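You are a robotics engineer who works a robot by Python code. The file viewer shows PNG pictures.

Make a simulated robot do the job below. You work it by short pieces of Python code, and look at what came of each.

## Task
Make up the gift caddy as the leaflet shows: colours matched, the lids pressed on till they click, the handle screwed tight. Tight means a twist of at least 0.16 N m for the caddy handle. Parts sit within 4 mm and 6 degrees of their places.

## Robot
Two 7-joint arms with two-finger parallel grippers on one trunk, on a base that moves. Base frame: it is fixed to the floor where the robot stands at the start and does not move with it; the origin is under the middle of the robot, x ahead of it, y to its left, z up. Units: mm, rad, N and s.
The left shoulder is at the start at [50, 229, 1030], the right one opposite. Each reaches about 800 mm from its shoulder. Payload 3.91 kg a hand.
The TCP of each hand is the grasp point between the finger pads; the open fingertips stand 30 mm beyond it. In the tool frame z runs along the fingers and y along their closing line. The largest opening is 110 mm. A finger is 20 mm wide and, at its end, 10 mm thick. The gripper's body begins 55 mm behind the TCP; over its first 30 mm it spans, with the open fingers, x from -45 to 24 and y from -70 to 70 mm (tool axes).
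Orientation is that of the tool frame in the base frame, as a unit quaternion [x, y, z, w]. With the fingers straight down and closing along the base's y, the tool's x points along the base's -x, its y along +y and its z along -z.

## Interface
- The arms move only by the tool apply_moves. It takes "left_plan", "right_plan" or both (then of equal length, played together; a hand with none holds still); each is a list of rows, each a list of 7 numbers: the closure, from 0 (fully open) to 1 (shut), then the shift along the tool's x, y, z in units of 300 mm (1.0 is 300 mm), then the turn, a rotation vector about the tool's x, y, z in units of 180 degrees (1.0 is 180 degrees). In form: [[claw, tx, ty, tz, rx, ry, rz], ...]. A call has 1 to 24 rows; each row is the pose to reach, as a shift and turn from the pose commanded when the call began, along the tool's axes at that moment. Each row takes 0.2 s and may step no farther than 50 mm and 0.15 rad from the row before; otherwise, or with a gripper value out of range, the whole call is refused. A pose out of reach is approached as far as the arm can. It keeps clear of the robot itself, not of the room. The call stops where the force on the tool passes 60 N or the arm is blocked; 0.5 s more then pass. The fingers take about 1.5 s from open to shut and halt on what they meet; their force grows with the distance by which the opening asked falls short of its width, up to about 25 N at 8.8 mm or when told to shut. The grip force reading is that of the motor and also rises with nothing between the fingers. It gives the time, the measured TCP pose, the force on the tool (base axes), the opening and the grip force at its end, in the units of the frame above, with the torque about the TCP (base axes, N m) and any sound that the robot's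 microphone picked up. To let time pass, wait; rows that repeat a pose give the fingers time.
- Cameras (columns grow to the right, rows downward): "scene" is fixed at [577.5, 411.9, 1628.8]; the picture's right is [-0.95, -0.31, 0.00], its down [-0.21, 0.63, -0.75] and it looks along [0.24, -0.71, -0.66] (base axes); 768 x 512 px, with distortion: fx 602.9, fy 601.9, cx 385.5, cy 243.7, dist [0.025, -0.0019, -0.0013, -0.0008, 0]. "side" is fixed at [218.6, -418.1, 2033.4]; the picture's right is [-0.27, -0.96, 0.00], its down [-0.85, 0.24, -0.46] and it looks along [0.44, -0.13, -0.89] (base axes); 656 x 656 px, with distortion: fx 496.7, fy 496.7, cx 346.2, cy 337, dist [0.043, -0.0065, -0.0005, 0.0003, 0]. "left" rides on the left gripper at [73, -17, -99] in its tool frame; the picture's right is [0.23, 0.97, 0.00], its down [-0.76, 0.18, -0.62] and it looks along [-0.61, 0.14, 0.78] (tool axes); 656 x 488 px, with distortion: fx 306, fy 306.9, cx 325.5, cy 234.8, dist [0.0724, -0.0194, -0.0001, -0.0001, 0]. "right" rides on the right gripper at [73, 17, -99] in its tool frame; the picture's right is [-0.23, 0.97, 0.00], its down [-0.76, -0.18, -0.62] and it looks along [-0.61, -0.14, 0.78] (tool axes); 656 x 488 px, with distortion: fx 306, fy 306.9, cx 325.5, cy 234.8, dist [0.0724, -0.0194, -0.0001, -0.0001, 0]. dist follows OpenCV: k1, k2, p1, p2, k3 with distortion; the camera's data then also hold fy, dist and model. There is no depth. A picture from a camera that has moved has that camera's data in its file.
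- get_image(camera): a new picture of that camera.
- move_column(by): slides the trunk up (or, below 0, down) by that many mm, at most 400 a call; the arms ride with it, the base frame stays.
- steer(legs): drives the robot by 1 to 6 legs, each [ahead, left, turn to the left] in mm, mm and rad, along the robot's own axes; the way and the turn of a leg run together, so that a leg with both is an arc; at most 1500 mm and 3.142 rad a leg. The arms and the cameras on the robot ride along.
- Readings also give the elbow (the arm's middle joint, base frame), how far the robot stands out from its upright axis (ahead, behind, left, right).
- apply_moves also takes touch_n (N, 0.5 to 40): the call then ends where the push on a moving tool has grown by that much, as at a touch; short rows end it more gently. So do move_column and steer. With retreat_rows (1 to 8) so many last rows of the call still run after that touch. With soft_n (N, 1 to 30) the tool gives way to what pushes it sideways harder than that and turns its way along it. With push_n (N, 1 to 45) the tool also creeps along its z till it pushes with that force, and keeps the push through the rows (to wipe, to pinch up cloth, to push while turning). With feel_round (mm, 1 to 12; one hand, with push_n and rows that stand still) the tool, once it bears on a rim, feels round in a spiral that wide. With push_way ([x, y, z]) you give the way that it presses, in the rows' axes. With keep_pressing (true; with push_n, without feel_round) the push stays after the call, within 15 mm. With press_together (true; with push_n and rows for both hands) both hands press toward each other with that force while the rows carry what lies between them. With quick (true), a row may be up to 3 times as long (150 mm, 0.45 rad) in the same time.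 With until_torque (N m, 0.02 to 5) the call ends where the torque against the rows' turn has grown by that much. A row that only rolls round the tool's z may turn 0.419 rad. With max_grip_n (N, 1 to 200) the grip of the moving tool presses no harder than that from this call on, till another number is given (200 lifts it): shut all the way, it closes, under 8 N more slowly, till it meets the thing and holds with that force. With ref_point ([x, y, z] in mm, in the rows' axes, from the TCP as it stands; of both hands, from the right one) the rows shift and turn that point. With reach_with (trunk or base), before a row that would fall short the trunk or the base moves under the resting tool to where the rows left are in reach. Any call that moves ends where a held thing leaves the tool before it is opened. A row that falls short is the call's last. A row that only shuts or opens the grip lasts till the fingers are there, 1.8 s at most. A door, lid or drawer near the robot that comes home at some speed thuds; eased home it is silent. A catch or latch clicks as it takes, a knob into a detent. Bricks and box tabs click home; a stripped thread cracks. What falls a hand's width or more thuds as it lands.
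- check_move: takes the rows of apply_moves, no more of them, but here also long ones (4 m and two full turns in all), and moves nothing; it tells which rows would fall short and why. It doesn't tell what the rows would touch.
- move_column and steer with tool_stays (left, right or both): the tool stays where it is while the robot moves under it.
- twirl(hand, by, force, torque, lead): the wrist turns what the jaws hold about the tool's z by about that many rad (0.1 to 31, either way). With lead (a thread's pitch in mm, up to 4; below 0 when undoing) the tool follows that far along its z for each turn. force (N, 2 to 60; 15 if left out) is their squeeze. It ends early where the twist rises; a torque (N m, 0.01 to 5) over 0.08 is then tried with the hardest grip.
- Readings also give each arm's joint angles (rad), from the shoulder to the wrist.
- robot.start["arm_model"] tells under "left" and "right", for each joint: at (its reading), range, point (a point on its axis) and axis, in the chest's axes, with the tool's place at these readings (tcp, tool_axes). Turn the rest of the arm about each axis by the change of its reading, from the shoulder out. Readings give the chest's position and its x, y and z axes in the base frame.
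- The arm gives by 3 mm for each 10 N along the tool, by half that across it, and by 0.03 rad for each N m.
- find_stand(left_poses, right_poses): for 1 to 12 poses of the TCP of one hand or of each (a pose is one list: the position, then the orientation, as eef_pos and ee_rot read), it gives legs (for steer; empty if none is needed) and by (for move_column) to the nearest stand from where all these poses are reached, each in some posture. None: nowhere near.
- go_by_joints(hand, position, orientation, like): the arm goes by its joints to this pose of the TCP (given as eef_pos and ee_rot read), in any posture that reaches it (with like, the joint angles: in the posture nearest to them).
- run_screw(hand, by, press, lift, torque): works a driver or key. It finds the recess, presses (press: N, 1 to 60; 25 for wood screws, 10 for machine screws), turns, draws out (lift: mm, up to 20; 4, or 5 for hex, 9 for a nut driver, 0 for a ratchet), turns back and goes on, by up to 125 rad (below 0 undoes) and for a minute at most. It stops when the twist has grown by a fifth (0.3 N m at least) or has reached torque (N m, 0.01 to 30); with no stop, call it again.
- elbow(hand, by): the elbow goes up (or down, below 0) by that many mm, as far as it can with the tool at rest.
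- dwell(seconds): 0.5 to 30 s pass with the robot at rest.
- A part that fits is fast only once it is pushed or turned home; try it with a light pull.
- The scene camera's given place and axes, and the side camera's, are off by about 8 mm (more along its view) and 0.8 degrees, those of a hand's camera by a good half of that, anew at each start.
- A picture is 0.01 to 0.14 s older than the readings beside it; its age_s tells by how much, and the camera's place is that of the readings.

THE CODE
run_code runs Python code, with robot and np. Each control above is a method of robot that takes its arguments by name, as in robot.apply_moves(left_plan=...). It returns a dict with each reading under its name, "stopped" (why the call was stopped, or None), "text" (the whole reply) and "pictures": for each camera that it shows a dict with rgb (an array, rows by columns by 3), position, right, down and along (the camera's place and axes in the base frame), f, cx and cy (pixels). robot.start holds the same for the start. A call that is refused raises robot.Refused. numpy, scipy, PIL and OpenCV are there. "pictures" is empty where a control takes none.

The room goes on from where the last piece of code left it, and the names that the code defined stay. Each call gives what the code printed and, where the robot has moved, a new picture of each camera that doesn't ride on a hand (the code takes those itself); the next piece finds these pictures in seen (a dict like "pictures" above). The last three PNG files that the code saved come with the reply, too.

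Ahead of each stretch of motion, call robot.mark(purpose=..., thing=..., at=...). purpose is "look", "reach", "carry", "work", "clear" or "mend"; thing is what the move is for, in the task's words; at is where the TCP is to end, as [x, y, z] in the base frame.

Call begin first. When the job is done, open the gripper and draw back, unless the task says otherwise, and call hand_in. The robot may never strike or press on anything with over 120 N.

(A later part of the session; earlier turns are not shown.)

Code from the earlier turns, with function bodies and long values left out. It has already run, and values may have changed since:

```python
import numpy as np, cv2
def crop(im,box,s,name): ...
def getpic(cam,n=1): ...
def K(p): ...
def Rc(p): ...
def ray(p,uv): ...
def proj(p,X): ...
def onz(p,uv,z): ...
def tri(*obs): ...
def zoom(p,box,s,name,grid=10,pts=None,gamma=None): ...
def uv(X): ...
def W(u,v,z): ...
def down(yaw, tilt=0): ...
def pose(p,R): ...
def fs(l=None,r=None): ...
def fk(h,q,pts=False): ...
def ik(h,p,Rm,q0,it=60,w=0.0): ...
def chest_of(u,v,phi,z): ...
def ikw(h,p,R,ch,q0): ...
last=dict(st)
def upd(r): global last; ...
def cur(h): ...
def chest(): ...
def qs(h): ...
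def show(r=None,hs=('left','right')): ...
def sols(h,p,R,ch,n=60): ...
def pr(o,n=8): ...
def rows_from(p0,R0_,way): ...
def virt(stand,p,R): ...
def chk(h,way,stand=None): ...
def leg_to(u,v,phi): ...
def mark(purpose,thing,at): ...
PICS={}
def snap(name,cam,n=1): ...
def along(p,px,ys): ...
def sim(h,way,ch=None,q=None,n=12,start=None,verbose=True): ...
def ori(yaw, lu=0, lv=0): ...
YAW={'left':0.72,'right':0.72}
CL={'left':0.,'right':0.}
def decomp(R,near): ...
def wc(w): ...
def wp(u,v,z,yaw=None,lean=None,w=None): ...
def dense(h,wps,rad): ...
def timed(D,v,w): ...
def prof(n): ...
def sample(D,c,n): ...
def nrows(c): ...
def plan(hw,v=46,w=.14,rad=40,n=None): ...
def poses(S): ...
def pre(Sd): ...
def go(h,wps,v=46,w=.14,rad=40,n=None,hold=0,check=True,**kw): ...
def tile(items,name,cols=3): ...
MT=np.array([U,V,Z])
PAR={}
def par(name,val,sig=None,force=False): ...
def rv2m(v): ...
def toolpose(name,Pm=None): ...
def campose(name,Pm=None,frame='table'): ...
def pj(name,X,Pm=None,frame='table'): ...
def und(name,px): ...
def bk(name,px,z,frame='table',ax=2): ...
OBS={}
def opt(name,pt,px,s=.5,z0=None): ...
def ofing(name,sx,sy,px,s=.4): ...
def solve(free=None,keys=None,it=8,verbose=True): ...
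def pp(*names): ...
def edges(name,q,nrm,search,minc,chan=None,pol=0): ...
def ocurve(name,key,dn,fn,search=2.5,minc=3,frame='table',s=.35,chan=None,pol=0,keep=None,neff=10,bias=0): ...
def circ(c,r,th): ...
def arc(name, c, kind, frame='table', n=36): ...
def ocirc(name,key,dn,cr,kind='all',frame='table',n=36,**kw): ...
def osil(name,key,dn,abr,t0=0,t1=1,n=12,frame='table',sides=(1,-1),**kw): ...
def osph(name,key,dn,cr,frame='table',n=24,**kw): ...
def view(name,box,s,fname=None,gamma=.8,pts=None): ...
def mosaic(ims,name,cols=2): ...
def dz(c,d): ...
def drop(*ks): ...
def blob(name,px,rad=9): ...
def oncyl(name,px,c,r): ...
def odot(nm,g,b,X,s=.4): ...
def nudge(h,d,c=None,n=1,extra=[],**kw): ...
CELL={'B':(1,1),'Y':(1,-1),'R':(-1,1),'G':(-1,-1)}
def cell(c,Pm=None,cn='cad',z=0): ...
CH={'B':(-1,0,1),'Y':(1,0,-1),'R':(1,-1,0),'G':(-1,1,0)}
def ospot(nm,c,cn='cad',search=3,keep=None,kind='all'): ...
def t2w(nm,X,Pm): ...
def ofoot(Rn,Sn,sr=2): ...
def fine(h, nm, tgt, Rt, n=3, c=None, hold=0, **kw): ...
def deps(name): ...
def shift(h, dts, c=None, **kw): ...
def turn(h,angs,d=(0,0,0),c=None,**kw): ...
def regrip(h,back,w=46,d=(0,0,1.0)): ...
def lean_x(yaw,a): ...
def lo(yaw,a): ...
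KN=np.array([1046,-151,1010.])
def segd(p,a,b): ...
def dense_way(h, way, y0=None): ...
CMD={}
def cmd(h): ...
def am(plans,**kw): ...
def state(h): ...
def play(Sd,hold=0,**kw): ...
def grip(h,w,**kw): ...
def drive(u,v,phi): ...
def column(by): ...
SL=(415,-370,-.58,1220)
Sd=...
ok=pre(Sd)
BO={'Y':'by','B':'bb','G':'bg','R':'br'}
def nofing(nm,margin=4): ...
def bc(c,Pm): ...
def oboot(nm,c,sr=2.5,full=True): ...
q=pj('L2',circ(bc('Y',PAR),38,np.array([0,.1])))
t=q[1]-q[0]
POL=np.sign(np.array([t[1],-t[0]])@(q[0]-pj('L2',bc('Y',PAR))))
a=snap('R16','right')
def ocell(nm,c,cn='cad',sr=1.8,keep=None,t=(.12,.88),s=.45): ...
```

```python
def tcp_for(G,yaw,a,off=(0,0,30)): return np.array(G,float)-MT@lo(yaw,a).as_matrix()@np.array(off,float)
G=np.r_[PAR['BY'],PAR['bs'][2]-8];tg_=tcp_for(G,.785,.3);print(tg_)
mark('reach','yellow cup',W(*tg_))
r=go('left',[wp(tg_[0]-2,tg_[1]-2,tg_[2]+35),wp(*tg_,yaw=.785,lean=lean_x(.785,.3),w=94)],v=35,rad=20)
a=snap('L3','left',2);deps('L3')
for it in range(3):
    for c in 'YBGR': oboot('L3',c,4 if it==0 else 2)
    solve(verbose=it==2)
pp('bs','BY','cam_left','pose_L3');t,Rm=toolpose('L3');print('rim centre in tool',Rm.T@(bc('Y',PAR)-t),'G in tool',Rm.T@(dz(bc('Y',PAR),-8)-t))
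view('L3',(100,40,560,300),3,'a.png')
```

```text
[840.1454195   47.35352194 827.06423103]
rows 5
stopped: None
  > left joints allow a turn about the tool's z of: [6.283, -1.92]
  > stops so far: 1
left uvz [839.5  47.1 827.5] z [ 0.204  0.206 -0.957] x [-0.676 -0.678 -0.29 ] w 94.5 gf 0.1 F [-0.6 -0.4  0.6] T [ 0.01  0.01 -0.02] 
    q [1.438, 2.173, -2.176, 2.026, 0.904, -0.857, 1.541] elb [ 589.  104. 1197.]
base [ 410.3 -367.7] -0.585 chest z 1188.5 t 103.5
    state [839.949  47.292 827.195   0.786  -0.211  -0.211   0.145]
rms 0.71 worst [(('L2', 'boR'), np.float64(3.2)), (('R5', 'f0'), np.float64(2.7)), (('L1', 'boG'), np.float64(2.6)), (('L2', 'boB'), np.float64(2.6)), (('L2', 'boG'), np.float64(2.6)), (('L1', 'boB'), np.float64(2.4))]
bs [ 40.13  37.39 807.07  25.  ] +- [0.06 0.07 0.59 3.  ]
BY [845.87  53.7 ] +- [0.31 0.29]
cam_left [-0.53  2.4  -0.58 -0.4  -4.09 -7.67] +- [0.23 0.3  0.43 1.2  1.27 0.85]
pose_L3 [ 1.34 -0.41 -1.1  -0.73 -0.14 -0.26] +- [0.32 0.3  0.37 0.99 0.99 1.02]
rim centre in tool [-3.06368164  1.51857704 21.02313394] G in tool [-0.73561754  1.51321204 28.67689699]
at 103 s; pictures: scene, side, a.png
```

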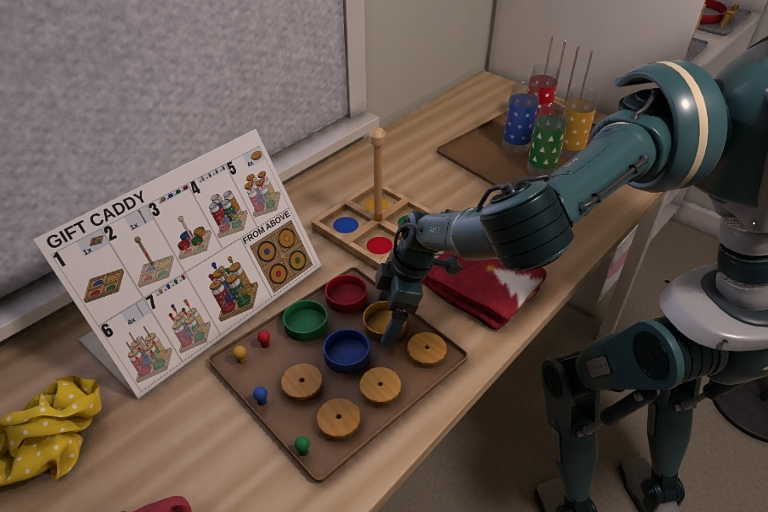

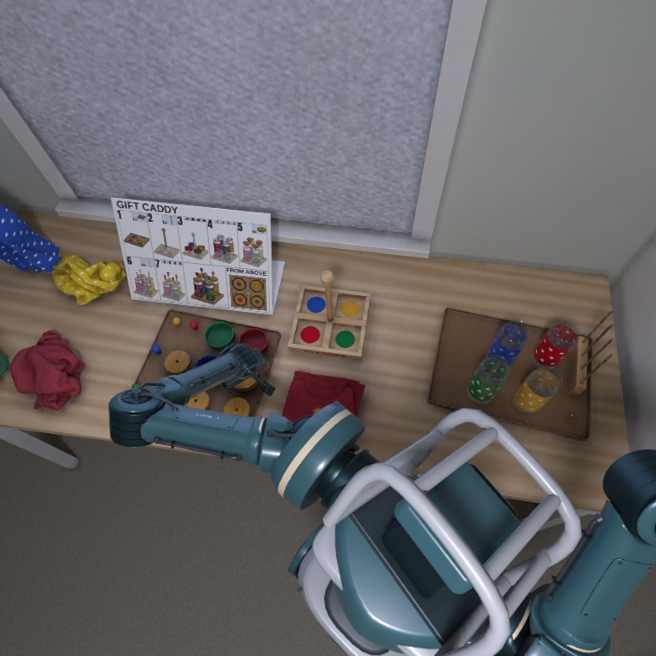

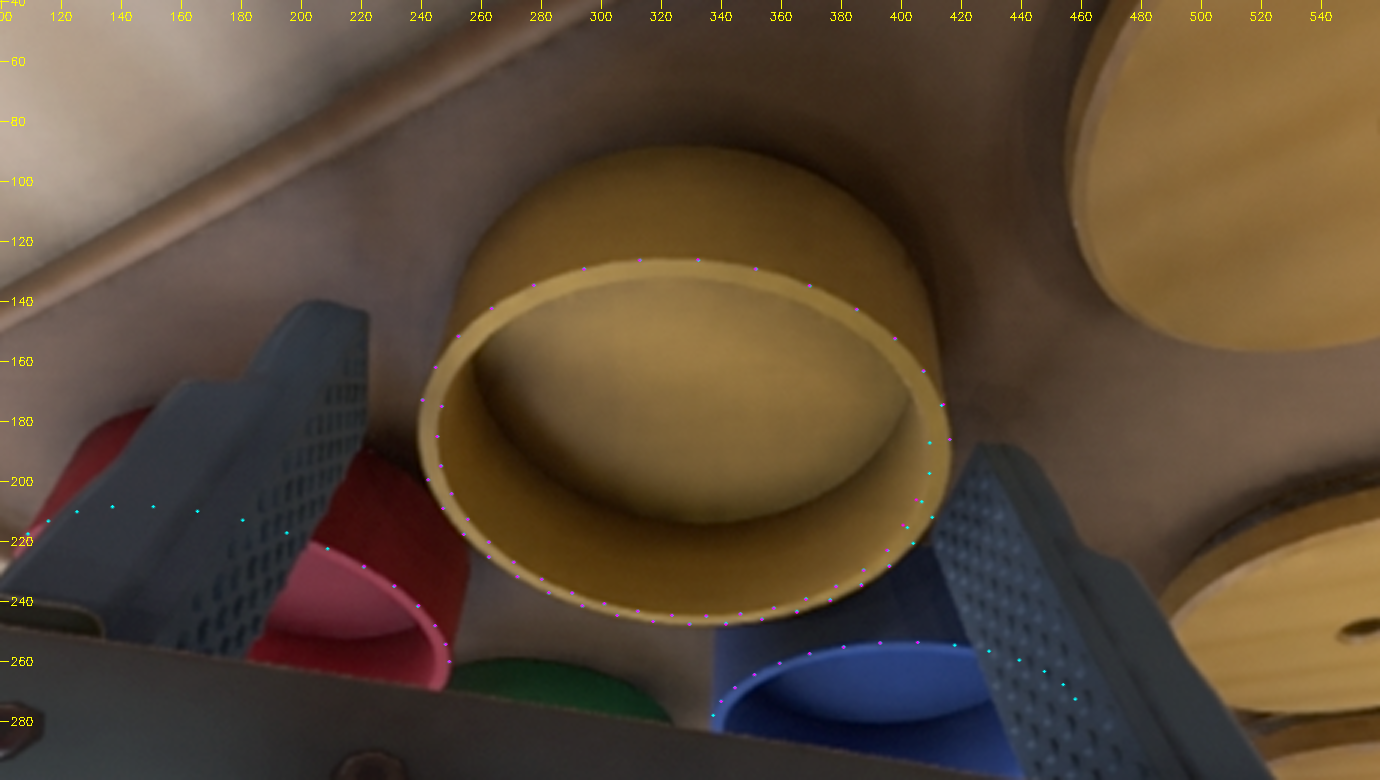

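```python
GRP={'left':None,'right':None}
_tp=toolpose
def toolpose(name,Pm=None):
    Pm=Pm or PAR;t,R=_tp(name,Pm);g=PICS[name].get('grp')
    if g: t=t+Pm[g]
    return t,R
def deps(name):
    p=PICS[name]
    if 'hand' in p:
        par('pose_'+name,np.zeros(6),[.6,.6,.6,1.1,1.1,1.1]);return ['cam_'+p['cam'],'pose_'+name]+([p['grp']] if p.get('grp') else [])
    return ['cam_'+p['cam']]
_snap=snap
def snap(name,cam,n=1):
    p=_snap(name,cam,n)
    if 'hand' in p: p['grp']=GRP[cam];p['q']=qs(cam);p['chest']=chest();deps(name)
    return p
def newgrp(h,g): par(g,np.zeros(3),1.5);GRP[h]=g
newgrp('left','gL2')
for nm in('L2','L3'):
    PICS[nm]['grp']='gL2'
    for k in OBS:
        if k[0]==nm and 'pose_'+nm in OBS[k][0]: OBS[k]=(OBS[k][0]+['gL2'],OBS[k][1])
for k in[k for k in OBS if k[0] in('L1','L2') and k[1][:2]=='bo' and k[1]!='boY']: drop(k)
par('bb2',[40,37.3,22],[3,3,4])
for it in range(3):
    for nm,c in(('L3','Y'),('L2','R'),('L2','B'),('S0','B'),('S0','G')):
        ocirc(nm,'bf'+c,['B'+c,'bs','bb2'],lambda Pm,c=c:(dz(bc(c,Pm),-Pm['bs'][3]),Pm['bb2'][0]),(-75,75),search=4 if it==0 and nm!='S0' else 2,minc=1.5,chan=CH[c])
    for nm,c in(('L3','Y'),('L2','Y'),('L2','B')):
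        ocirc(nm,'bg'+c,['B'+c,'bs','bb2'],lambda Pm,c=c:(dz(bc(c,Pm),-Pm['bb2'][2]),Pm['bb2'][1]),(100,260),search=4 if it==0 else 2,minc=1.5)
    solve(verbose=it==2)
pp('bs','bb2','gL2','pose_L2','pose_L3','cam_left');t,Rm=toolpose('L3');print('G in tool',Rm.T@(dz(bc('Y',PAR),-8)-t))
view('L3',(220,70,440,260),5,'a.png')
```

```text
rms 0.62 worst [(('R5', 'f0'), np.float64(2.7)), (('L2', 'bgB'), np.float64(2.4)), (('R2', 'knob'), np.float64(2.0)), (('R5', 'k0'), np.float64(1.9)), (('L3', 'bgY'), np.float64(1.7)), (('R2', 'k1'), np.float64(1.7))]
bs [ 40.02  37.25 806.93  23.94] +- [0.06 0.07 0.73 0.18]
bb2 [39.78 36.71 22.19] +- [0.1  0.2  0.25]
gL2 [ 1.06 -0.75 -1.34] +- [0.58 0.54 0.63]
pose_L2 [-0.35 -0.21 -0.16 -0.95 -0.24  0.68] +- [0.42 0.42 0.42 0.88 0.93 0.83]
pose_L3 [ 0.52  0.09 -0.06  0.54 -0.36 -0.25] +- [0.42 0.42 0.43 0.96 0.96 1.02]
cam_left [-0.51  2.7  -0.26 -2.61 -4.27 -6.82] +- [0.23 0.3  0.47 1.21 1.28 0.85]
G in tool [-0.5757257  1.5228331 28.4764897]
at 103 s; pictures: a.png
```

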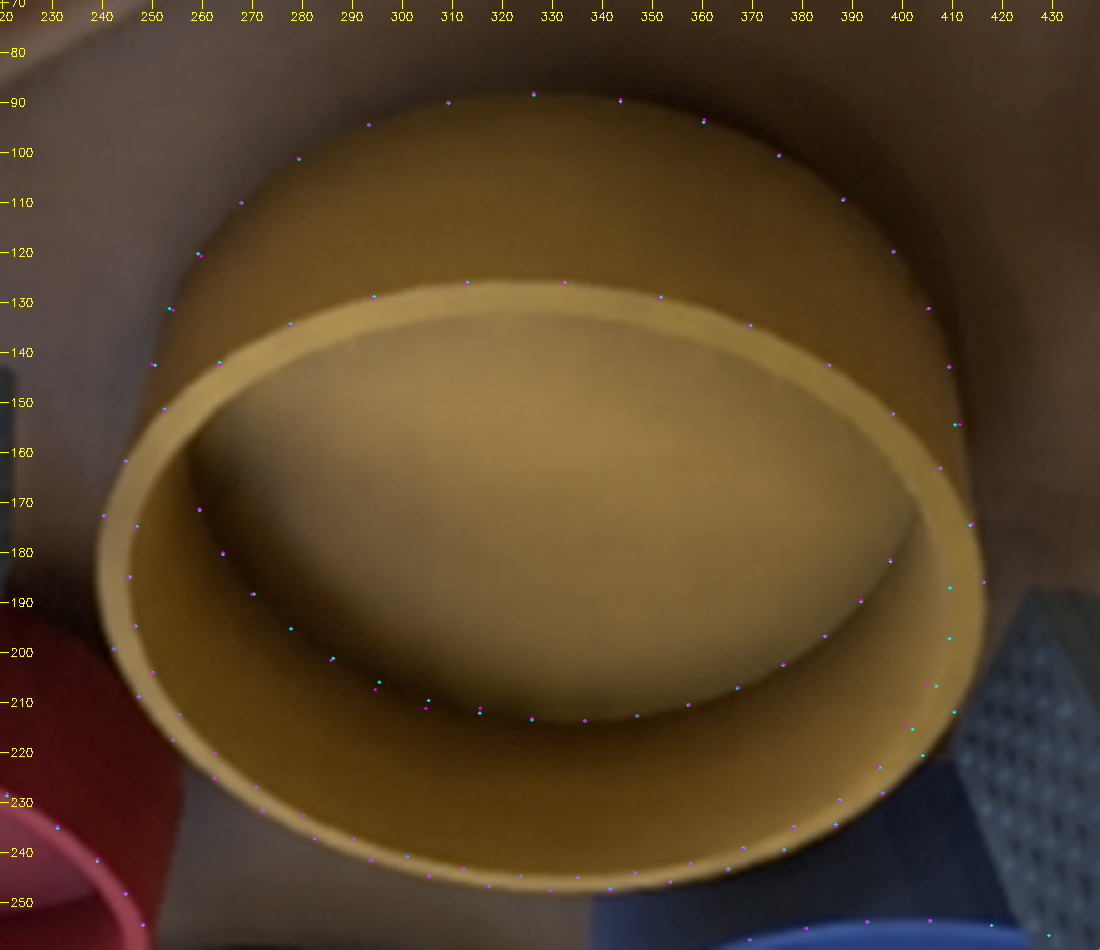

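```python
def nudge(h,d,c=None,n=1,extra=[],**kw):
    c=CL[h] if c is None else c
    rows=[[c]+[float(x)*(i+1)/n/300 for x in d]+[0,0,0] for i in range(n)]+[[e]+[float(x)/300 for x in d]+[0,0,0] for e in extra]
    r=am({h:rows},**kw);show(r,(h,));return r
def armclear(h,q=None,ch=None):
    q=qs(h) if q is None else q;c,Rm=ch or chest();Ps=fk(h,q,True)[2]@Rm.T+c
    return round(segd(KN,uv(Ps[3]),uv(Ps[5]))-50,1)
r=nudge('left',[-.87,1.5,-2.3],wc(90),extra=[1.0])
if 76<last['left_width']<82:
    G=dz(cell('Y'),17+70);tg_=tcp_for(G,1.85,.3)
    mark('carry','yellow cup',W(*tcp_for(dz(cell('Y'),17),1.85,.3)))
    s0=state('left')
    r=go('left',[wp(s0[0],s0[1],880,yaw=.785,lean=lean_x(.785,.3)),wp(900,-240,935,yaw=1.3,lean=lean_x(1.3,.3)),wp(1090,-290,930,yaw=1.85,lean=lean_x(1.85,.3)),wp(*tg_,yaw=1.85,lean=lean_x(1.85,.3))],rad=[25,90,40],v=44)
    print('clear now',armclear('left'))
    o=sim('left',[(W(*tcp_for(dz(cell('Y'),17),1.85,.3)),lo(1.85,.3))]);print('clear at end',armclear('left',o[-1][0]))
    a=snap('L4','left',2);snap('SL4','scene',1);zoom(a,(0,0,656,330),2,'a.png',grid=20)
```

```text
stopped: None
  > left joints allow a turn about the tool's z of: [6.283, -1.92]
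  > stops so far: 1
left uvz [838.9  48.2 831.2] z [ 0.208  0.205 -0.956] x [-0.679 -0.674 -0.292] w 79.0 gf 24.5 F [-0.2  0.5 -0.1] T [ 0.    0.   -0.02] 
    q [1.431, 2.18, -2.164, 2.028, 0.913, -0.857, 1.529] elb [ 588.  104. 1201.]
base [ 410.3 -367.7] -0.585 chest z 1188.6 t 104.5
rows 16
stopped: None
  > left joints allow a turn about the tool's z of: [5.411, -0.349]
  > stops so far: 1
left uvz [1100.5 -208.9  906.8] z [-0.074  0.282 -0.956] x [ 0.26  -0.92  -0.292] w 79.0 gf 24.9 F [-0.5  0.1  0.2] T [-0.01  0.03  0.02] 
    q [1.468, 0.976, -1.78, 1.049, 1.489, -1.524, 2.522] elb [ 872. -105. 1171.]
base [ 410.3 -367.7] -0.585 chest z 1194.5 t 108.3
    state [1098.872 -209.371  906.6      1.849    0.08    -0.288    1.   ]
clear now 71.6
[1098. -210.  837.] [ 1.32  0.89 -1.79  0.91  1.51 -1.38  2.5 ] err 0.1 elb [ 875. -127. 1139.]
clear at end 33.3
at 108 s; pictures: scene, side, a.png
```

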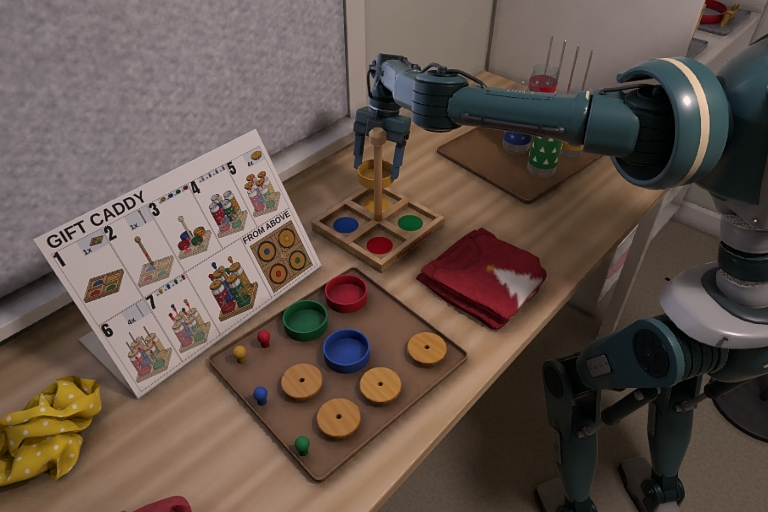

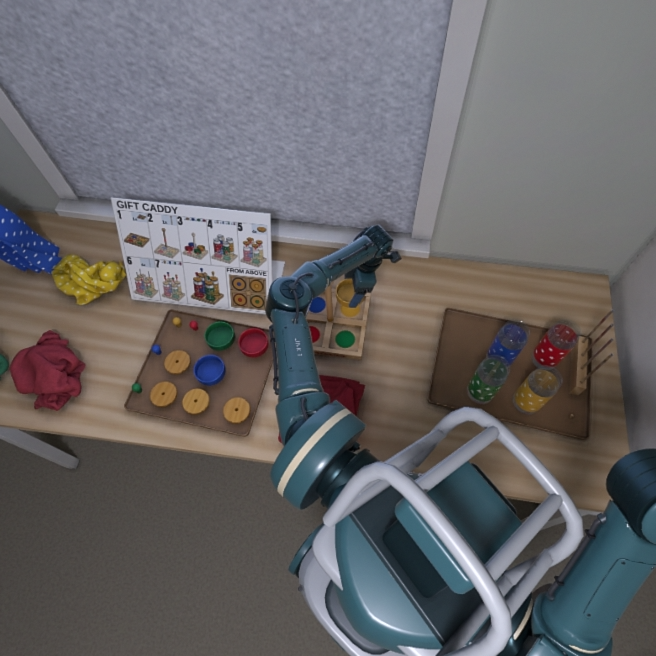

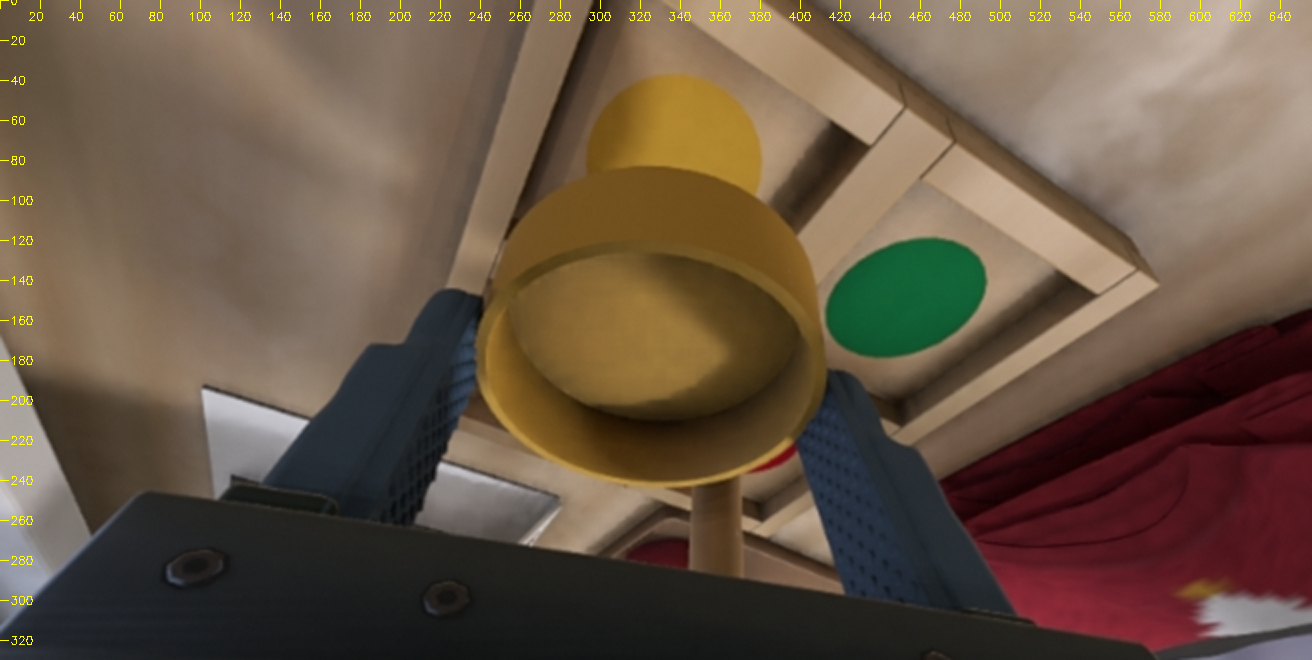

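```python
def hframe(Pm,hn):
    x=Pm[hn];R=rv2m([x[3]/1000,x[4]/1000,0]);e1,e2,up=R@[1,0,0],R@[0,1,0],R@[0,0,-1]
    return x[:3],e1,e2,up
def hcirc(Pm,hn,h,r,th):
    c,e1,e2,up=hframe(Pm,hn);return c+h*up+r*(np.cos(th)[:,None]*e1+np.sin(th)[:,None]*e2)
def hpt(Pm,hn,h):
    c,e1,e2,up=hframe(Pm,hn);return c+h*up
def hcir(nm,key,hn,dn,hr,deg,Rn=None,n=36,**kw):
    # circle of held thing hn; deg from direction toward the camera; Rn: hand picture giving the pose when nm is another camera
    c,e1,e2,up=hframe(PAR,hn)
    if Rn is None: o=campose(nm,None,'tool')[0]
    else: t,R=toolpose(Rn);o=R.T@(campose(nm)[0]-t)
    th=np.arctan2((o-c)@e2,(o-c)@e1)+np.radians(np.linspace(*deg,max(5,int(n*(deg[1]-deg[0])/360)+1)))
    if Rn is None: return ocurve(nm,key,[hn]+dn,lambda Pm:hcirc(Pm,hn,*hr(Pm),th),frame='tool',**kw)
    def fn(Pm):
        t,R=toolpose(Rn,Pm);return hcirc(Pm,hn,*hr(Pm),th)@R.T+t
    return ocurve(nm,key,[hn]+dn+deps(Rn),fn,**kw)
TH24=np.linspace(0,2*np.pi,24,endpoint=False)
def masker(nm,hulls,margin=4,base=None):
    polys=[cv2.convexHull(np.array(h,np.float32)) for h in hulls]
    def keep(q):
        ok=np.array([all(cv2.pointPolygonTest(p,(float(x),float(y)),True)<-margin for p in polys) for x,y in q])
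        return ok&base(q) if base else ok
    return keep
def cylhull(nm,c,r,z0,z1): return pj(nm,np.vstack([circ([c[0],c[1],z],r,TH24) for z in(z0,z1)]))
def heldhull(nm,hn,r,h0,h1): return pj(nm,np.vstack([hcirc(PAR,hn,h,r,TH24) for h in(h0,h1)]),None,'tool')
def oheldboot(nm,hn,c,sr):
    kp=nofing(nm,2)
    hcir(nm,'ho',hn,['bs'],lambda Pm:(0,Pm['bs'][0]),(110,250),search=sr,minc=3,keep=kp)
    hcir(nm,'hn',hn,['bs'],lambda Pm:(0,Pm['bs'][1]),(-75,75),search=min(sr,2.5),minc=2,keep=kp)
    hcir(nm,'hb',hn,['bs','bb2'],lambda Pm:(-Pm['bs'][3],Pm['bb2'][0]),(-78,78),search=sr,minc=2,keep=kp)
    hcir(nm,'hg',hn,['bb2'],lambda Pm:(-Pm['bb2'][2],Pm['bb2'][1]),(110,250),search=sr,minc=2,keep=kp)
PLACED=[]
def ocaddy(nm,hulls,sr,cn='cad',cells='BYRG'):
    hl=list(hulls)+[cylhull(nm,PAR[cn],9,804,960)]+[cylhull(nm,cell(c,None,cn),41,804,816) for c in PLACED]
    kp=masker(nm,hl,4,nofing(nm))
    for c in cells:
        if c not in PLACED:
            wall=lambda q,c=c:kp(q)&np.array([cv2.pointPolygonTest(pj(nm,[cell(np.array(CELL[c])*s,None,cn,z=13) for s in((9,9),(9,91),(91,91),(91,9))]).astype(np.float32),(float(x),float(y)),True)>3 for x,y in q])
            ospot(nm,c,cn,search=sr,keep=wall)
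        ocell(nm,c,cn,sr=min(sr,2.2),keep=kp)
def held_vs(nm,hn,h,target):
    t,R=toolpose(nm);X=t+R@hpt(PAR,hn,h);up=R@hframe(PAR,hn)[3];return X-target,up
def fitboot(nm,hn,c,full=False):
    for it in range(3):
        sr=(4,2.5,2)[it];oheldboot(nm,hn,c,sr);ocaddy(nm,[heldhull(nm,hn,40.5,0,-24)],sr)
        solve(free=None if full and it==2 else [hn,'pose_'+nm]+([PICS[nm]['grp']] if PICS[nm]['grp'] else []),verbose=it==2)
    pp(hn,'pose_'+nm);d,up=held_vs(nm,hn,-24,cell(c));print('foot-cell',d.round(2),'up',up.round(4));return d,up
newgrp('left','gL4');PICS['L4']['grp']='gL4'
par('hY',[-2.1,0,23.3,0,300],[3,1,3,10,30])
d,up=fitboot('L4','hY','Y',True);pp('gL4','cam_left')
view('L4',(200,0,580,260),3.5,'a.png')
```

```text
rms 0.64 worst [(('R5', 'f0'), np.float64(2.7)), (('L2', 'bgB'), np.float64(2.4)), (('R2', 'knob'), np.float64(2.0)), (('R5', 'k0'), np.float64(1.9)), (('L2', 'bgY'), np.float64(1.7)), (('L4', 'hn'), np.float64(1.7))]
hY [ -1.49  -0.12  22.6    0.11 299.43] +- [0.22 0.11 0.52 2.05 2.34]
pose_L4 [-0.04 -0.05 -0.07 -0.48  0.46 -0.14] +- [0.56 0.56 0.56 1.   0.99 0.88]
foot-cell [ 2.07 -0.27 70.42] up [-0.0045  0.002   1.    ]
gL4 [-0.25 -0.29 -0.45] +- [0.62 0.64 0.65]
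cam_left [-0.57  2.76 -0.21 -3.1  -4.57 -7.18] +- [0.2  0.29 0.45 1.05 1.11 0.79]
at 108 s; pictures: a.png
```

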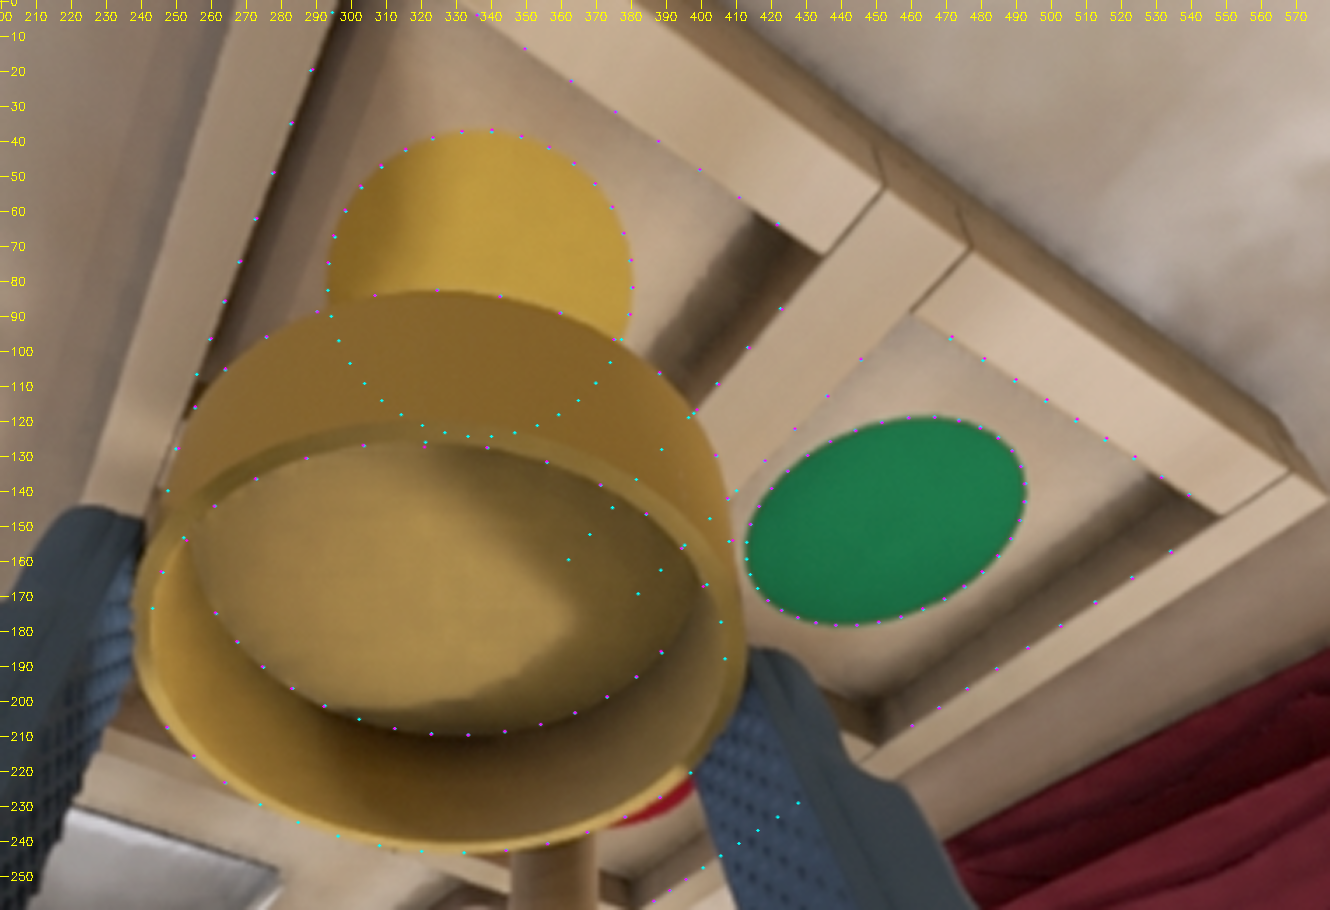

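```python
def shift(h,dts,c=None,rot=None,**kw):
    Rm=MT@cmd(h)[1].as_matrix();cs=[CL[h] if c is None else c]*len(dts) if np.ndim(c)==0 else c
    rv=np.zeros(3) if rot is None else Rm.T@np.array(rot)/np.pi
    rows=[[float(cc)]+[float(x) for x in Rm.T@np.array(d,float)/300]+[float(x) for x in rv] for d,cc in zip(dts,cs)]
    r=am({h:rows},**kw);show(r,(h,));return r
def glide(h,d,v=22,**kw):
    d=np.array(d,float);n=nrows(np.array([0,np.linalg.norm(d)/v]));s=np.cumsum(prof(n));s/=s[-1]
    return shift(h,[np.r_[d[:2]*min(1,1.6*k),d[2]*k] for k in s],**kw)
r=glide('left',[-d[0],-d[1],17.5-d[2]])
a=snap('L5','left',2);d,up=fitboot('L5','hY','Y');print(armclear('left'))
view('L5',(200,0,580,260),3.5,'a.png')
```

```text
stopped: None
  > left joints allow a turn about the tool's z of: [5.411, -0.349]
  > stops so far: 1
left uvz [1096.2 -209.4  853.5] z [-0.078  0.284 -0.956] x [ 0.265 -0.918 -0.294] w 79.0 gf 24.8 F [-0.2  0.2 -1.1] T [0.02 0.01 0.01] 
    q [1.401, 0.925, -1.855, 0.981, 1.536, -1.403, 2.524] elb [ 876. -121. 1150.]
base [ 410.3 -367.7] -0.585 chest z 1190.6 t 109.4
rms 0.96 worst [(('L5', 'wG11'), np.float64(2.0)), (('L4', 'hn'), np.float64(1.7)), (('L5', 'wR10'), np.float64(1.5)), (('L4', 'wG11'), np.float64(1.5)), (('L5', 'wG01'), np.float64(1.5)), (('L5', 'hb'), np.float64(1.4))]
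hY [ -1.45  -0.14  22.5    1.04 299.51] +- [0.04 0.04 0.1  1.3  1.13]
pose_L5 [ 0.49  0.63 -0.79  0.15  1.34  0.13] +- [0.09 0.08 0.15 0.58 0.69 0.52]
foot-cell [-1.22 -0.2  17.12] up [-0.0021 -0.0008  1.    ]
41.1
at 109 s; pictures: scene, side, a.png
```

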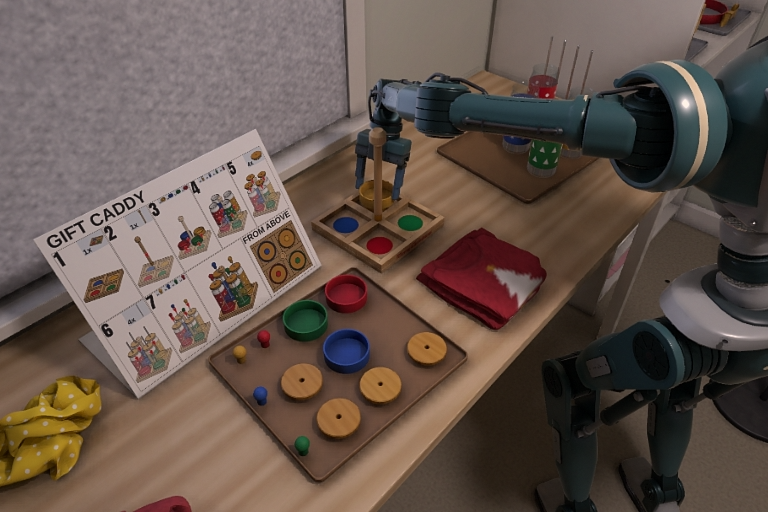

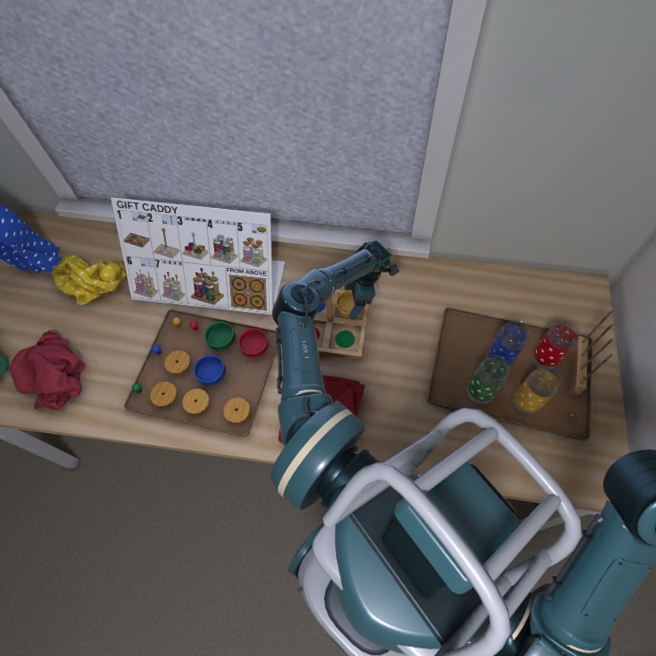

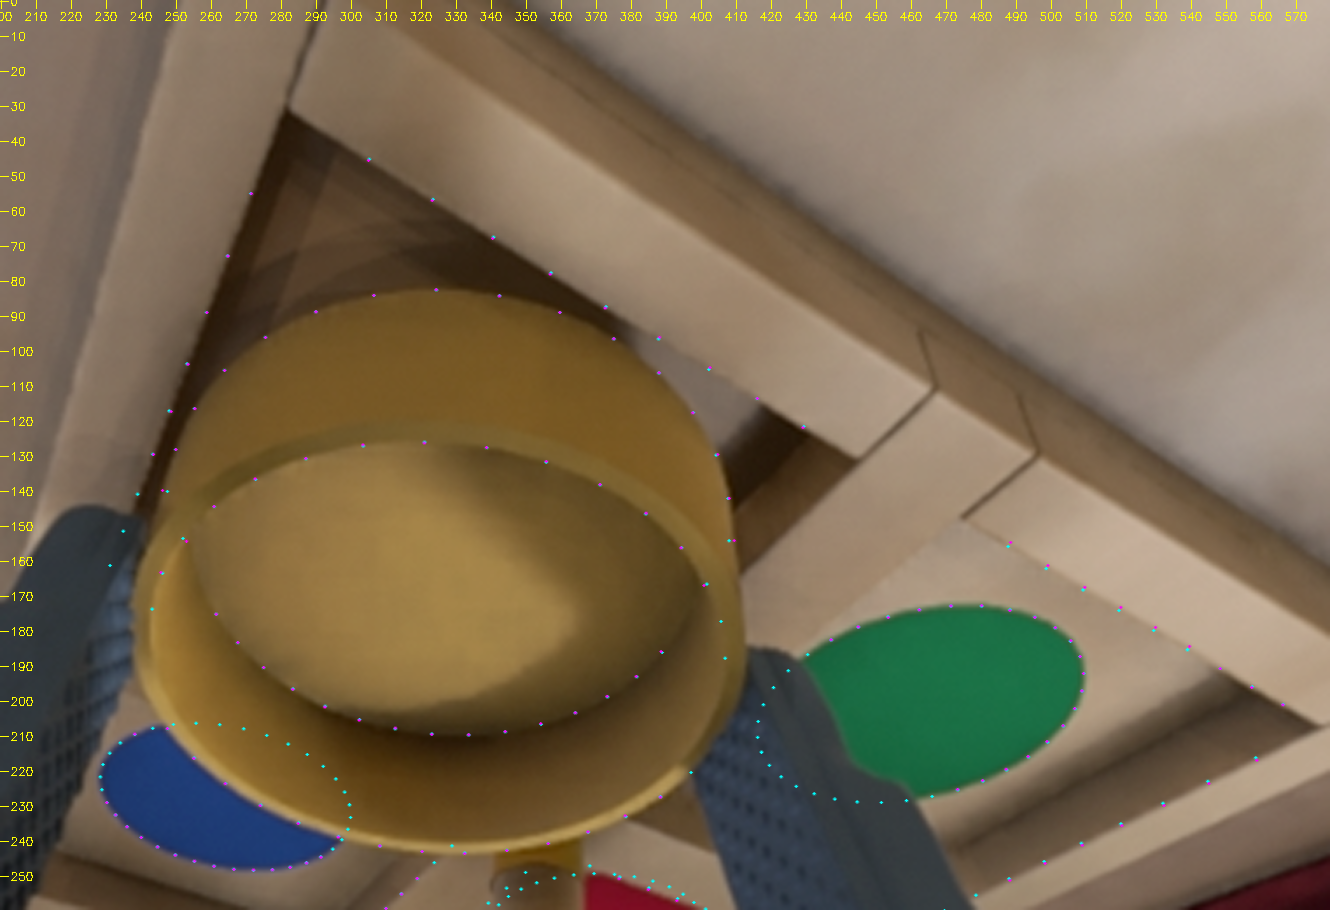

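```python
def lower(h,d,depth,step=2.,touch=2.5,first=.5,**kw):
    zs=np.r_[first,np.arange(first+step,depth+step*.99,step)];zs[-1]=depth
    return shift(h,[(d[0],d[1],-z) for z in zs],touch_n=touch,**kw)
r=lower('left',-d[:2]*.95,d[2]+1.5)
a=snap('L6','left',1);par('hY2',PAR['hY'],[1,.5,1,5,30]);d,up=fitboot('L6','hY2','Y')
view('L6',(200,0,580,260),3,'a.png')
```

```text
stopped: stopped in row 10 (left hand): the force on the tool changed by as much as was asked; the commanded pose now lies on the row's line, as far along as the tool got
  > left joints allow a turn about the tool's z of: [5.411, -0.349]
  > stops so far: 1
  > stopped in row 10 (left hand): the force on the tool changed by as much as was asked; the commanded pose now lies on the row's line, as far along as the tool got
left uvz [1097.9 -208.7  837.1] z [-0.081  0.283 -0.956] x [ 0.263 -0.919 -0.294] w 79.0 gf 25.2 F [-1.  -1.2  0.4] T [ 0.    0.02 -0.01] 
    q [1.361, 0.901, -1.847, 0.934, 1.539, -1.375, 2.506] elb [ 873. -125. 1142.]
base [ 410.3 -367.7] -0.585 chest z 1190.5 t 112.0
rms 1.06 worst [(('L5', 'wG11'), np.float64(2.0)), (('L6', 'hg'), np.float64(1.7)), (('L6', 'wG11'), np.float64(1.7)), (('L6', 'hn'), np.float64(1.7)), (('L5', 'wR10'), np.float64(1.5)), (('L6', 'hb'), np.float64(1.5))]
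hY2 [ -1.63  -0.22  22.9    1.89 297.37] +- [0.06 0.05 0.16 1.83 1.69]
pose_L6 [-0.11  0.87  0.53  0.83 -0.35 -0.31] +- [0.12 0.08 0.12 0.72 0.8  0.73]
foot-cell [-0.14  0.4   1.57] up [-0.0031 -0.0025  1.    ]
at 112 s; pictures: scene, side, a.png
```

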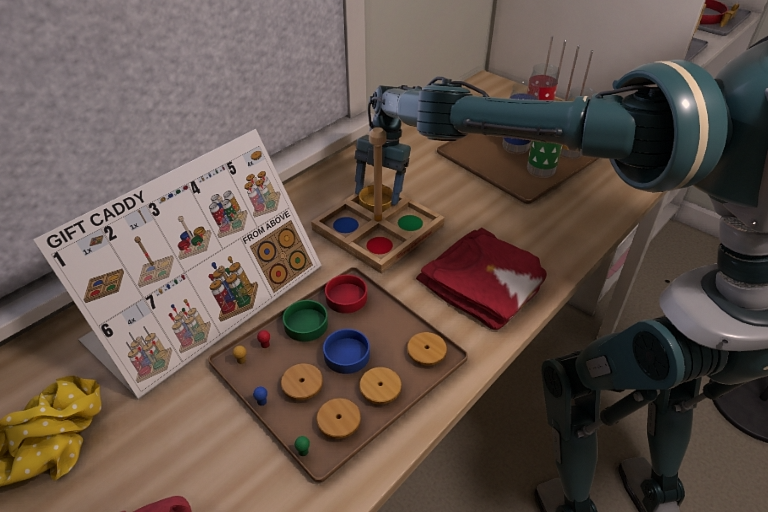

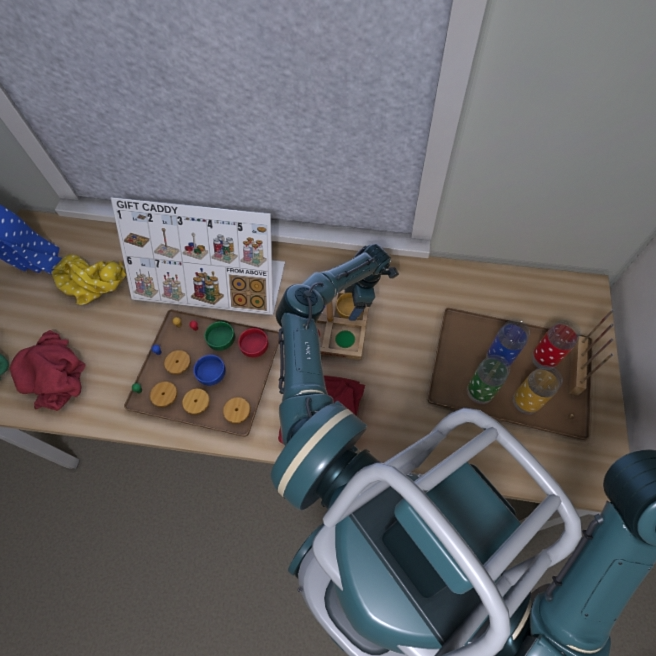

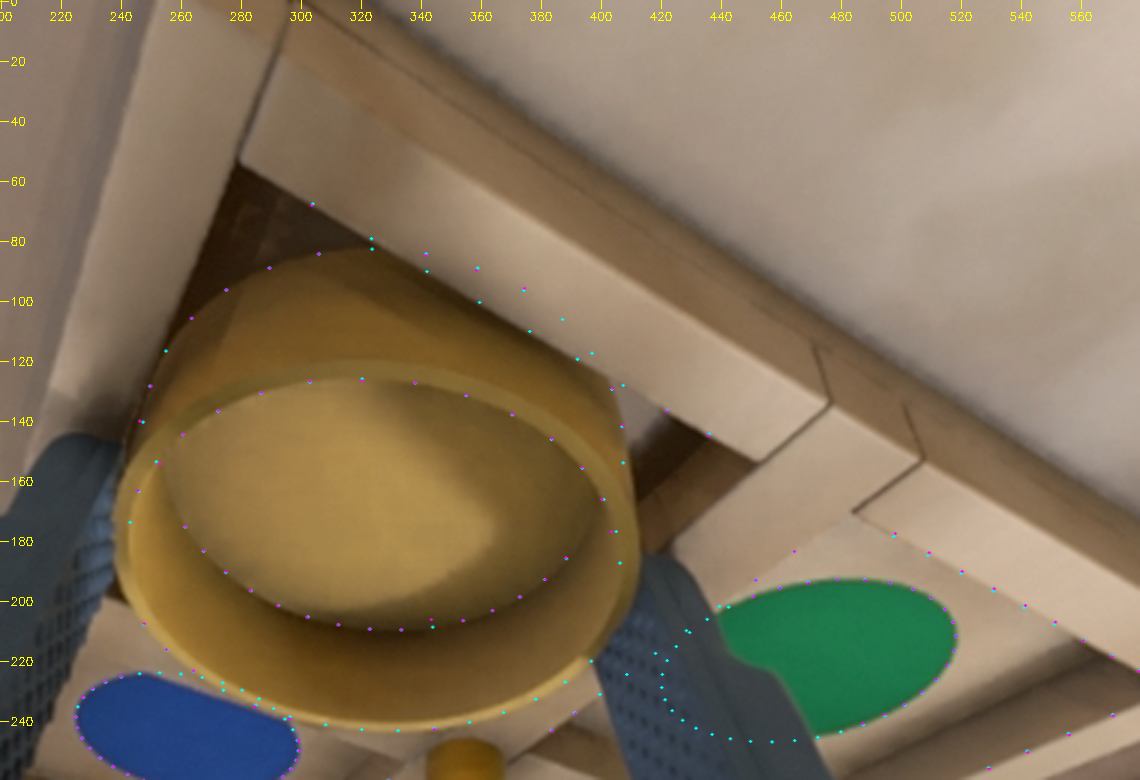

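```python
def forget(nm): drop(*[k for k in list(OBS) if k[0]==nm])
forget('L6');PLACED.append('Y')
def boxpts(x,y,z,st=8):
    g=[np.linspace(a,b,max(2,int(abs(b-a)/st)+2)) for a,b in(x,y,z)];X=np.stack(np.meshgrid(*g,indexing='ij'),-1).reshape(-1,3)
    on=sum(((X[:,i]==g[i][0])|(X[:,i]==g[i][-1])).astype(int) for i in range(3))>=1;return X[on]
def handpts(h,w):
    L_=[];lab=[]
    def add(X,r,l): X=np.array(X,float).reshape(-1,3);L_.append(np.c_[X,np.full(len(X),r)]);lab.extend([l]*len(X))
    for s in(1,-1):
        add(boxpts((-10,10),(s*w/2,s*(w/2+10)),(14,30)),0,'tip');add(boxpts((-10,10),(s*w/2,s*(w/2+16)),(-55,14)),0,'finger')
    add(boxpts((-24,24),(-70,70),(-115,-55),12),0,'body');add(boxpts((-45,-24),(-25,25),(-115,-55),12),0,'conn')
    add([[0,0,-135],[0,0,-150]],38,'flange');add([0,0,-190],46,'wrist');sy=-17 if h=='left' else 17
    add([78,sy,-104],22,'cam');add([[35,sy*.4,-120],[55,sy*.8,-115]],12,'camarm')
    return np.vstack(L_),np.array(lab)
OBST={'rod':(1046,-150.7,8.5,804,1000),'knob':(1046,-150.7,17,994,1026)}
def sdf(X,ob):
    u,v,r,z0,z1=ob;a=np.hypot(X[:,0]-u,X[:,1]-v)-r;b=np.maximum(X[:,2]-z1,z0-X[:,2])
    return np.where((a>0)|(b>0),np.hypot(np.maximum(a,0),np.maximum(b,0)),np.maximum(a,b))
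def leafd(X):
    a=np.array([1051.,778]);b=np.array([1199.,1043]);e=(b-a)/np.linalg.norm(b-a);P2=X[:,[0,2]]-a;t=np.clip(P2@e,0,np.linalg.norm(b-a))
    d=np.linalg.norm(P2-t[:,None]*e,axis=1);return np.hypot(d,np.maximum(np.maximum(17-X[:,1],X[:,1]-445),0))
def clearance(h,S,held=None,skip=(),w=None,arm=True,top=4):
    res={};q=qs(h);ch=chest();S=np.vstack([state(h)[None],S]);fine_=[]
    for a,b in zip(S[:-1],S[1:]): fine_+=[a+(b-a)*k for k in(.33,.66,1)]
    for i,s in enumerate(fine_):
        ww=w or max(110*(1-s[6]),last[h+'_width'] if s[6]>.99 else 0);Hp,lab=handpts(h,ww)
        if held is not None: Hp=np.vstack([Hp,np.c_[held,np.zeros(len(held))]]);lab=np.r_[lab,['held']*len(held)]
        R=ori(*s[3:6]);X=s[:3]+Hp[:,:3]@(MT@R.as_matrix()).T;rr=Hp[:,3]
        if arm and i%3==2:
            q,e1,e2,Ps=ikw(h,W(*s[:3]),R,ch,q);e,wv=uv(Ps[3]),uv(Ps[5]);k=np.linspace(0,1,16)[:,None]
            X=np.vstack([X,wv+(e-wv)*k]);rr=np.r_[rr,np.linspace(32,48,16)];lab=np.r_[lab,['forearm']*16]
        for n,d in[(n,sdf(X,ob)) for n,ob in OBST.items() if n not in skip]+[('leaflet',leafd(X)),('wall',X[:,1]+955),('sill',np.hypot(np.maximum(1270-X[:,0],0),np.maximum(X[:,2]-1e4,0)))]:
            d=d-rr;j=d.argmin()
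            if n not in res or d[j]<res[n][0]: res[n]=(round(float(d[j]),1),str(lab[j]),i//3)
    o=sorted(res.items(),key=lambda a:a[1][0]);print('  clear',o[:top]);return o[0][1][0]
def go(h,wps,v=46,w=.14,rad=40,n=None,hold=0,held=None,skip=(),need=6,dry=False,**kw):
    Sd=plan({h:wps},v,w,rad,n);c=clearance(h,Sd[h],held,skip);ok=pre(Sd);print('  rows',len(Sd[h]))
    if dry: return Sd
    if not ok or c<need: raise RuntimeError('reach/clearance')
    r=play(Sd,hold,**kw);show(r,(h,));return r
def show(r=None,hs=('left','right')):
    if r is not None:
        if r.get('stopped'): print('STOPPED:',r.get('stopped')[:110])
        for ln in r['text'].split('\n'):
            k=ln.split(':')[0]
            if not(k.startswith('left') or k.startswith('right') or k.startswith('stop') or k in('chest position','chest axes','stands out','time_s','robot x, y, heading','trunk travel left (down, up)')): print('  >',ln)
    for h in hs:
        p,R=cur(h);y,lu,lv=decomp(R,YAW[h])
        print(h,'uvz',uv(p).round(1),'yaw %.3f lean %.3f %.3f'%(y,lu,lv),'w',last[h+'_width'],'gf',last[h+'_finger_force'],'F',uv(last[h+'_contact_force']).round(1),'T',uv(last[h+'_wrist_torque']).round(2),'\n    q',last[h+'_joint angles'],'elb',uv(last[h+'_elbow']).round(),'chest z',last['chest position'][2],'t',last['time_s'])
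def lw(p,yaw,a,w=None): return wp(*p,yaw=yaw,lean=lean_x(yaw,a),w=w)
mark('clear','yellow cup',W(1098,-210,900))
r=grip('left',93)
A=.17
G=np.r_[PAR['BB'],PAR['bs'][2]-8];tg_=tcp_for(G,-.785,A)-PAR['gL2'];s0=state('left')
way=[lw((s0[0]+2,s0[1]-8,905),1.85,.3),lw((1010,-290,950),1.2,.28),lw((860,-130,950),.2,.2),lw(dz(tg_,70),-.785,A),lw(tg_,-.785,A,96)]
Sd=go('left',way,rad=[30,70,100,35],dry=True)
```

```text
left uvz [1097.8 -208.6  837. ] yaw 1.851 lean 0.082 -0.287 w 92.9 gf 0.1 F [ 0.6  0.9 -0.3] T [-0.01  0.04 -0.03] 
    q [1.361, 0.901, -1.847, 0.934, 1.539, -1.375, 2.506] elb [ 873. -125. 1142.] chest z 1190.5 t 112.5
  clear [('knob', (33.5, 'forearm', 0)), ('rod', (36.4, 'conn', 0)), ('sill', (88.7, 'body', 0)), ('leaflet', (155.4, 'tip', 23))]
  rows 24
at 113 s; pictures: scene, side
```

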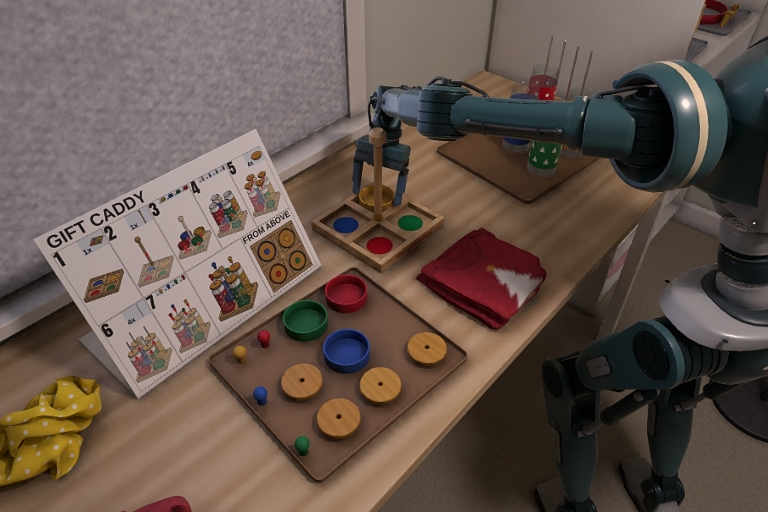

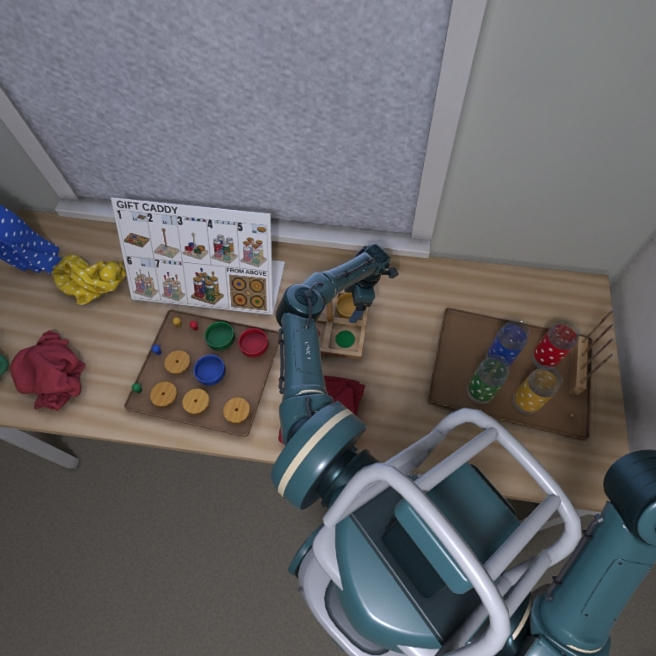

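```python
def pickfit(nm,c):
    for it in range(3):
        sr=(5,2.5,2)[it];oboot(nm,c,sr)
        ocirc(nm,'bf'+c,['B'+c,'bs','bb2'],lambda Pm:(dz(bc(c,Pm),-Pm['bs'][3]),Pm['bb2'][0]),(-75,75),search=sr,minc=1.5,chan=CH[c])
        drop((nm,'bo'+c)) if it==0 else None
        solve(free=['pose_'+nm,PICS[nm]['grp'],'B'+c],verbose=it==2)
    t,Rm=toolpose(nm);g=Rm.T@(dz(bc(c,PAR),-7.5)-t);print('G in tool',g.round(2));return g
mark('reach','blue cup',W(*tg_))
r=play(Sd);show(r,('left',))
newgrp('left','gL7');a=snap('L7','left',2);g=pickfit('L7','B');pp('gL7')
view('L7',(100,0,560,300),3,'a.png')
```

```text
left uvz [845.6 152.5 831.7] yaw -0.788 lean -0.119 0.123 w 95.7 gf 0.1 F [ 0.5 -0.6 -0.1] T [-0.02  0.    0.01] 
    q [1.761, 2.281, -2.128, 1.44, 1.658, -1.063, -1.07] elb [ 561.  101. 1144.] chest z 1188.2 t 117.9
rms 1.56 worst [(('L7', 'boB'), np.float64(2.9)), (('L2', 'bgB'), np.float64(2.4)), (('S0', 'bfB'), np.float64(1.4)), (('S0', 'boB'), np.float64(1.4)), (('L2', 'biB'), np.float64(0.8)), (('L2', 'bfB'), np.float64(0.6))]
G in tool [ 1.93  0.91 31.25]
gL7 [ 1.19 -2.59 -1.47] +- [0.77 0.72 0.74]
at 118 s; pictures: scene, side, a.png
```

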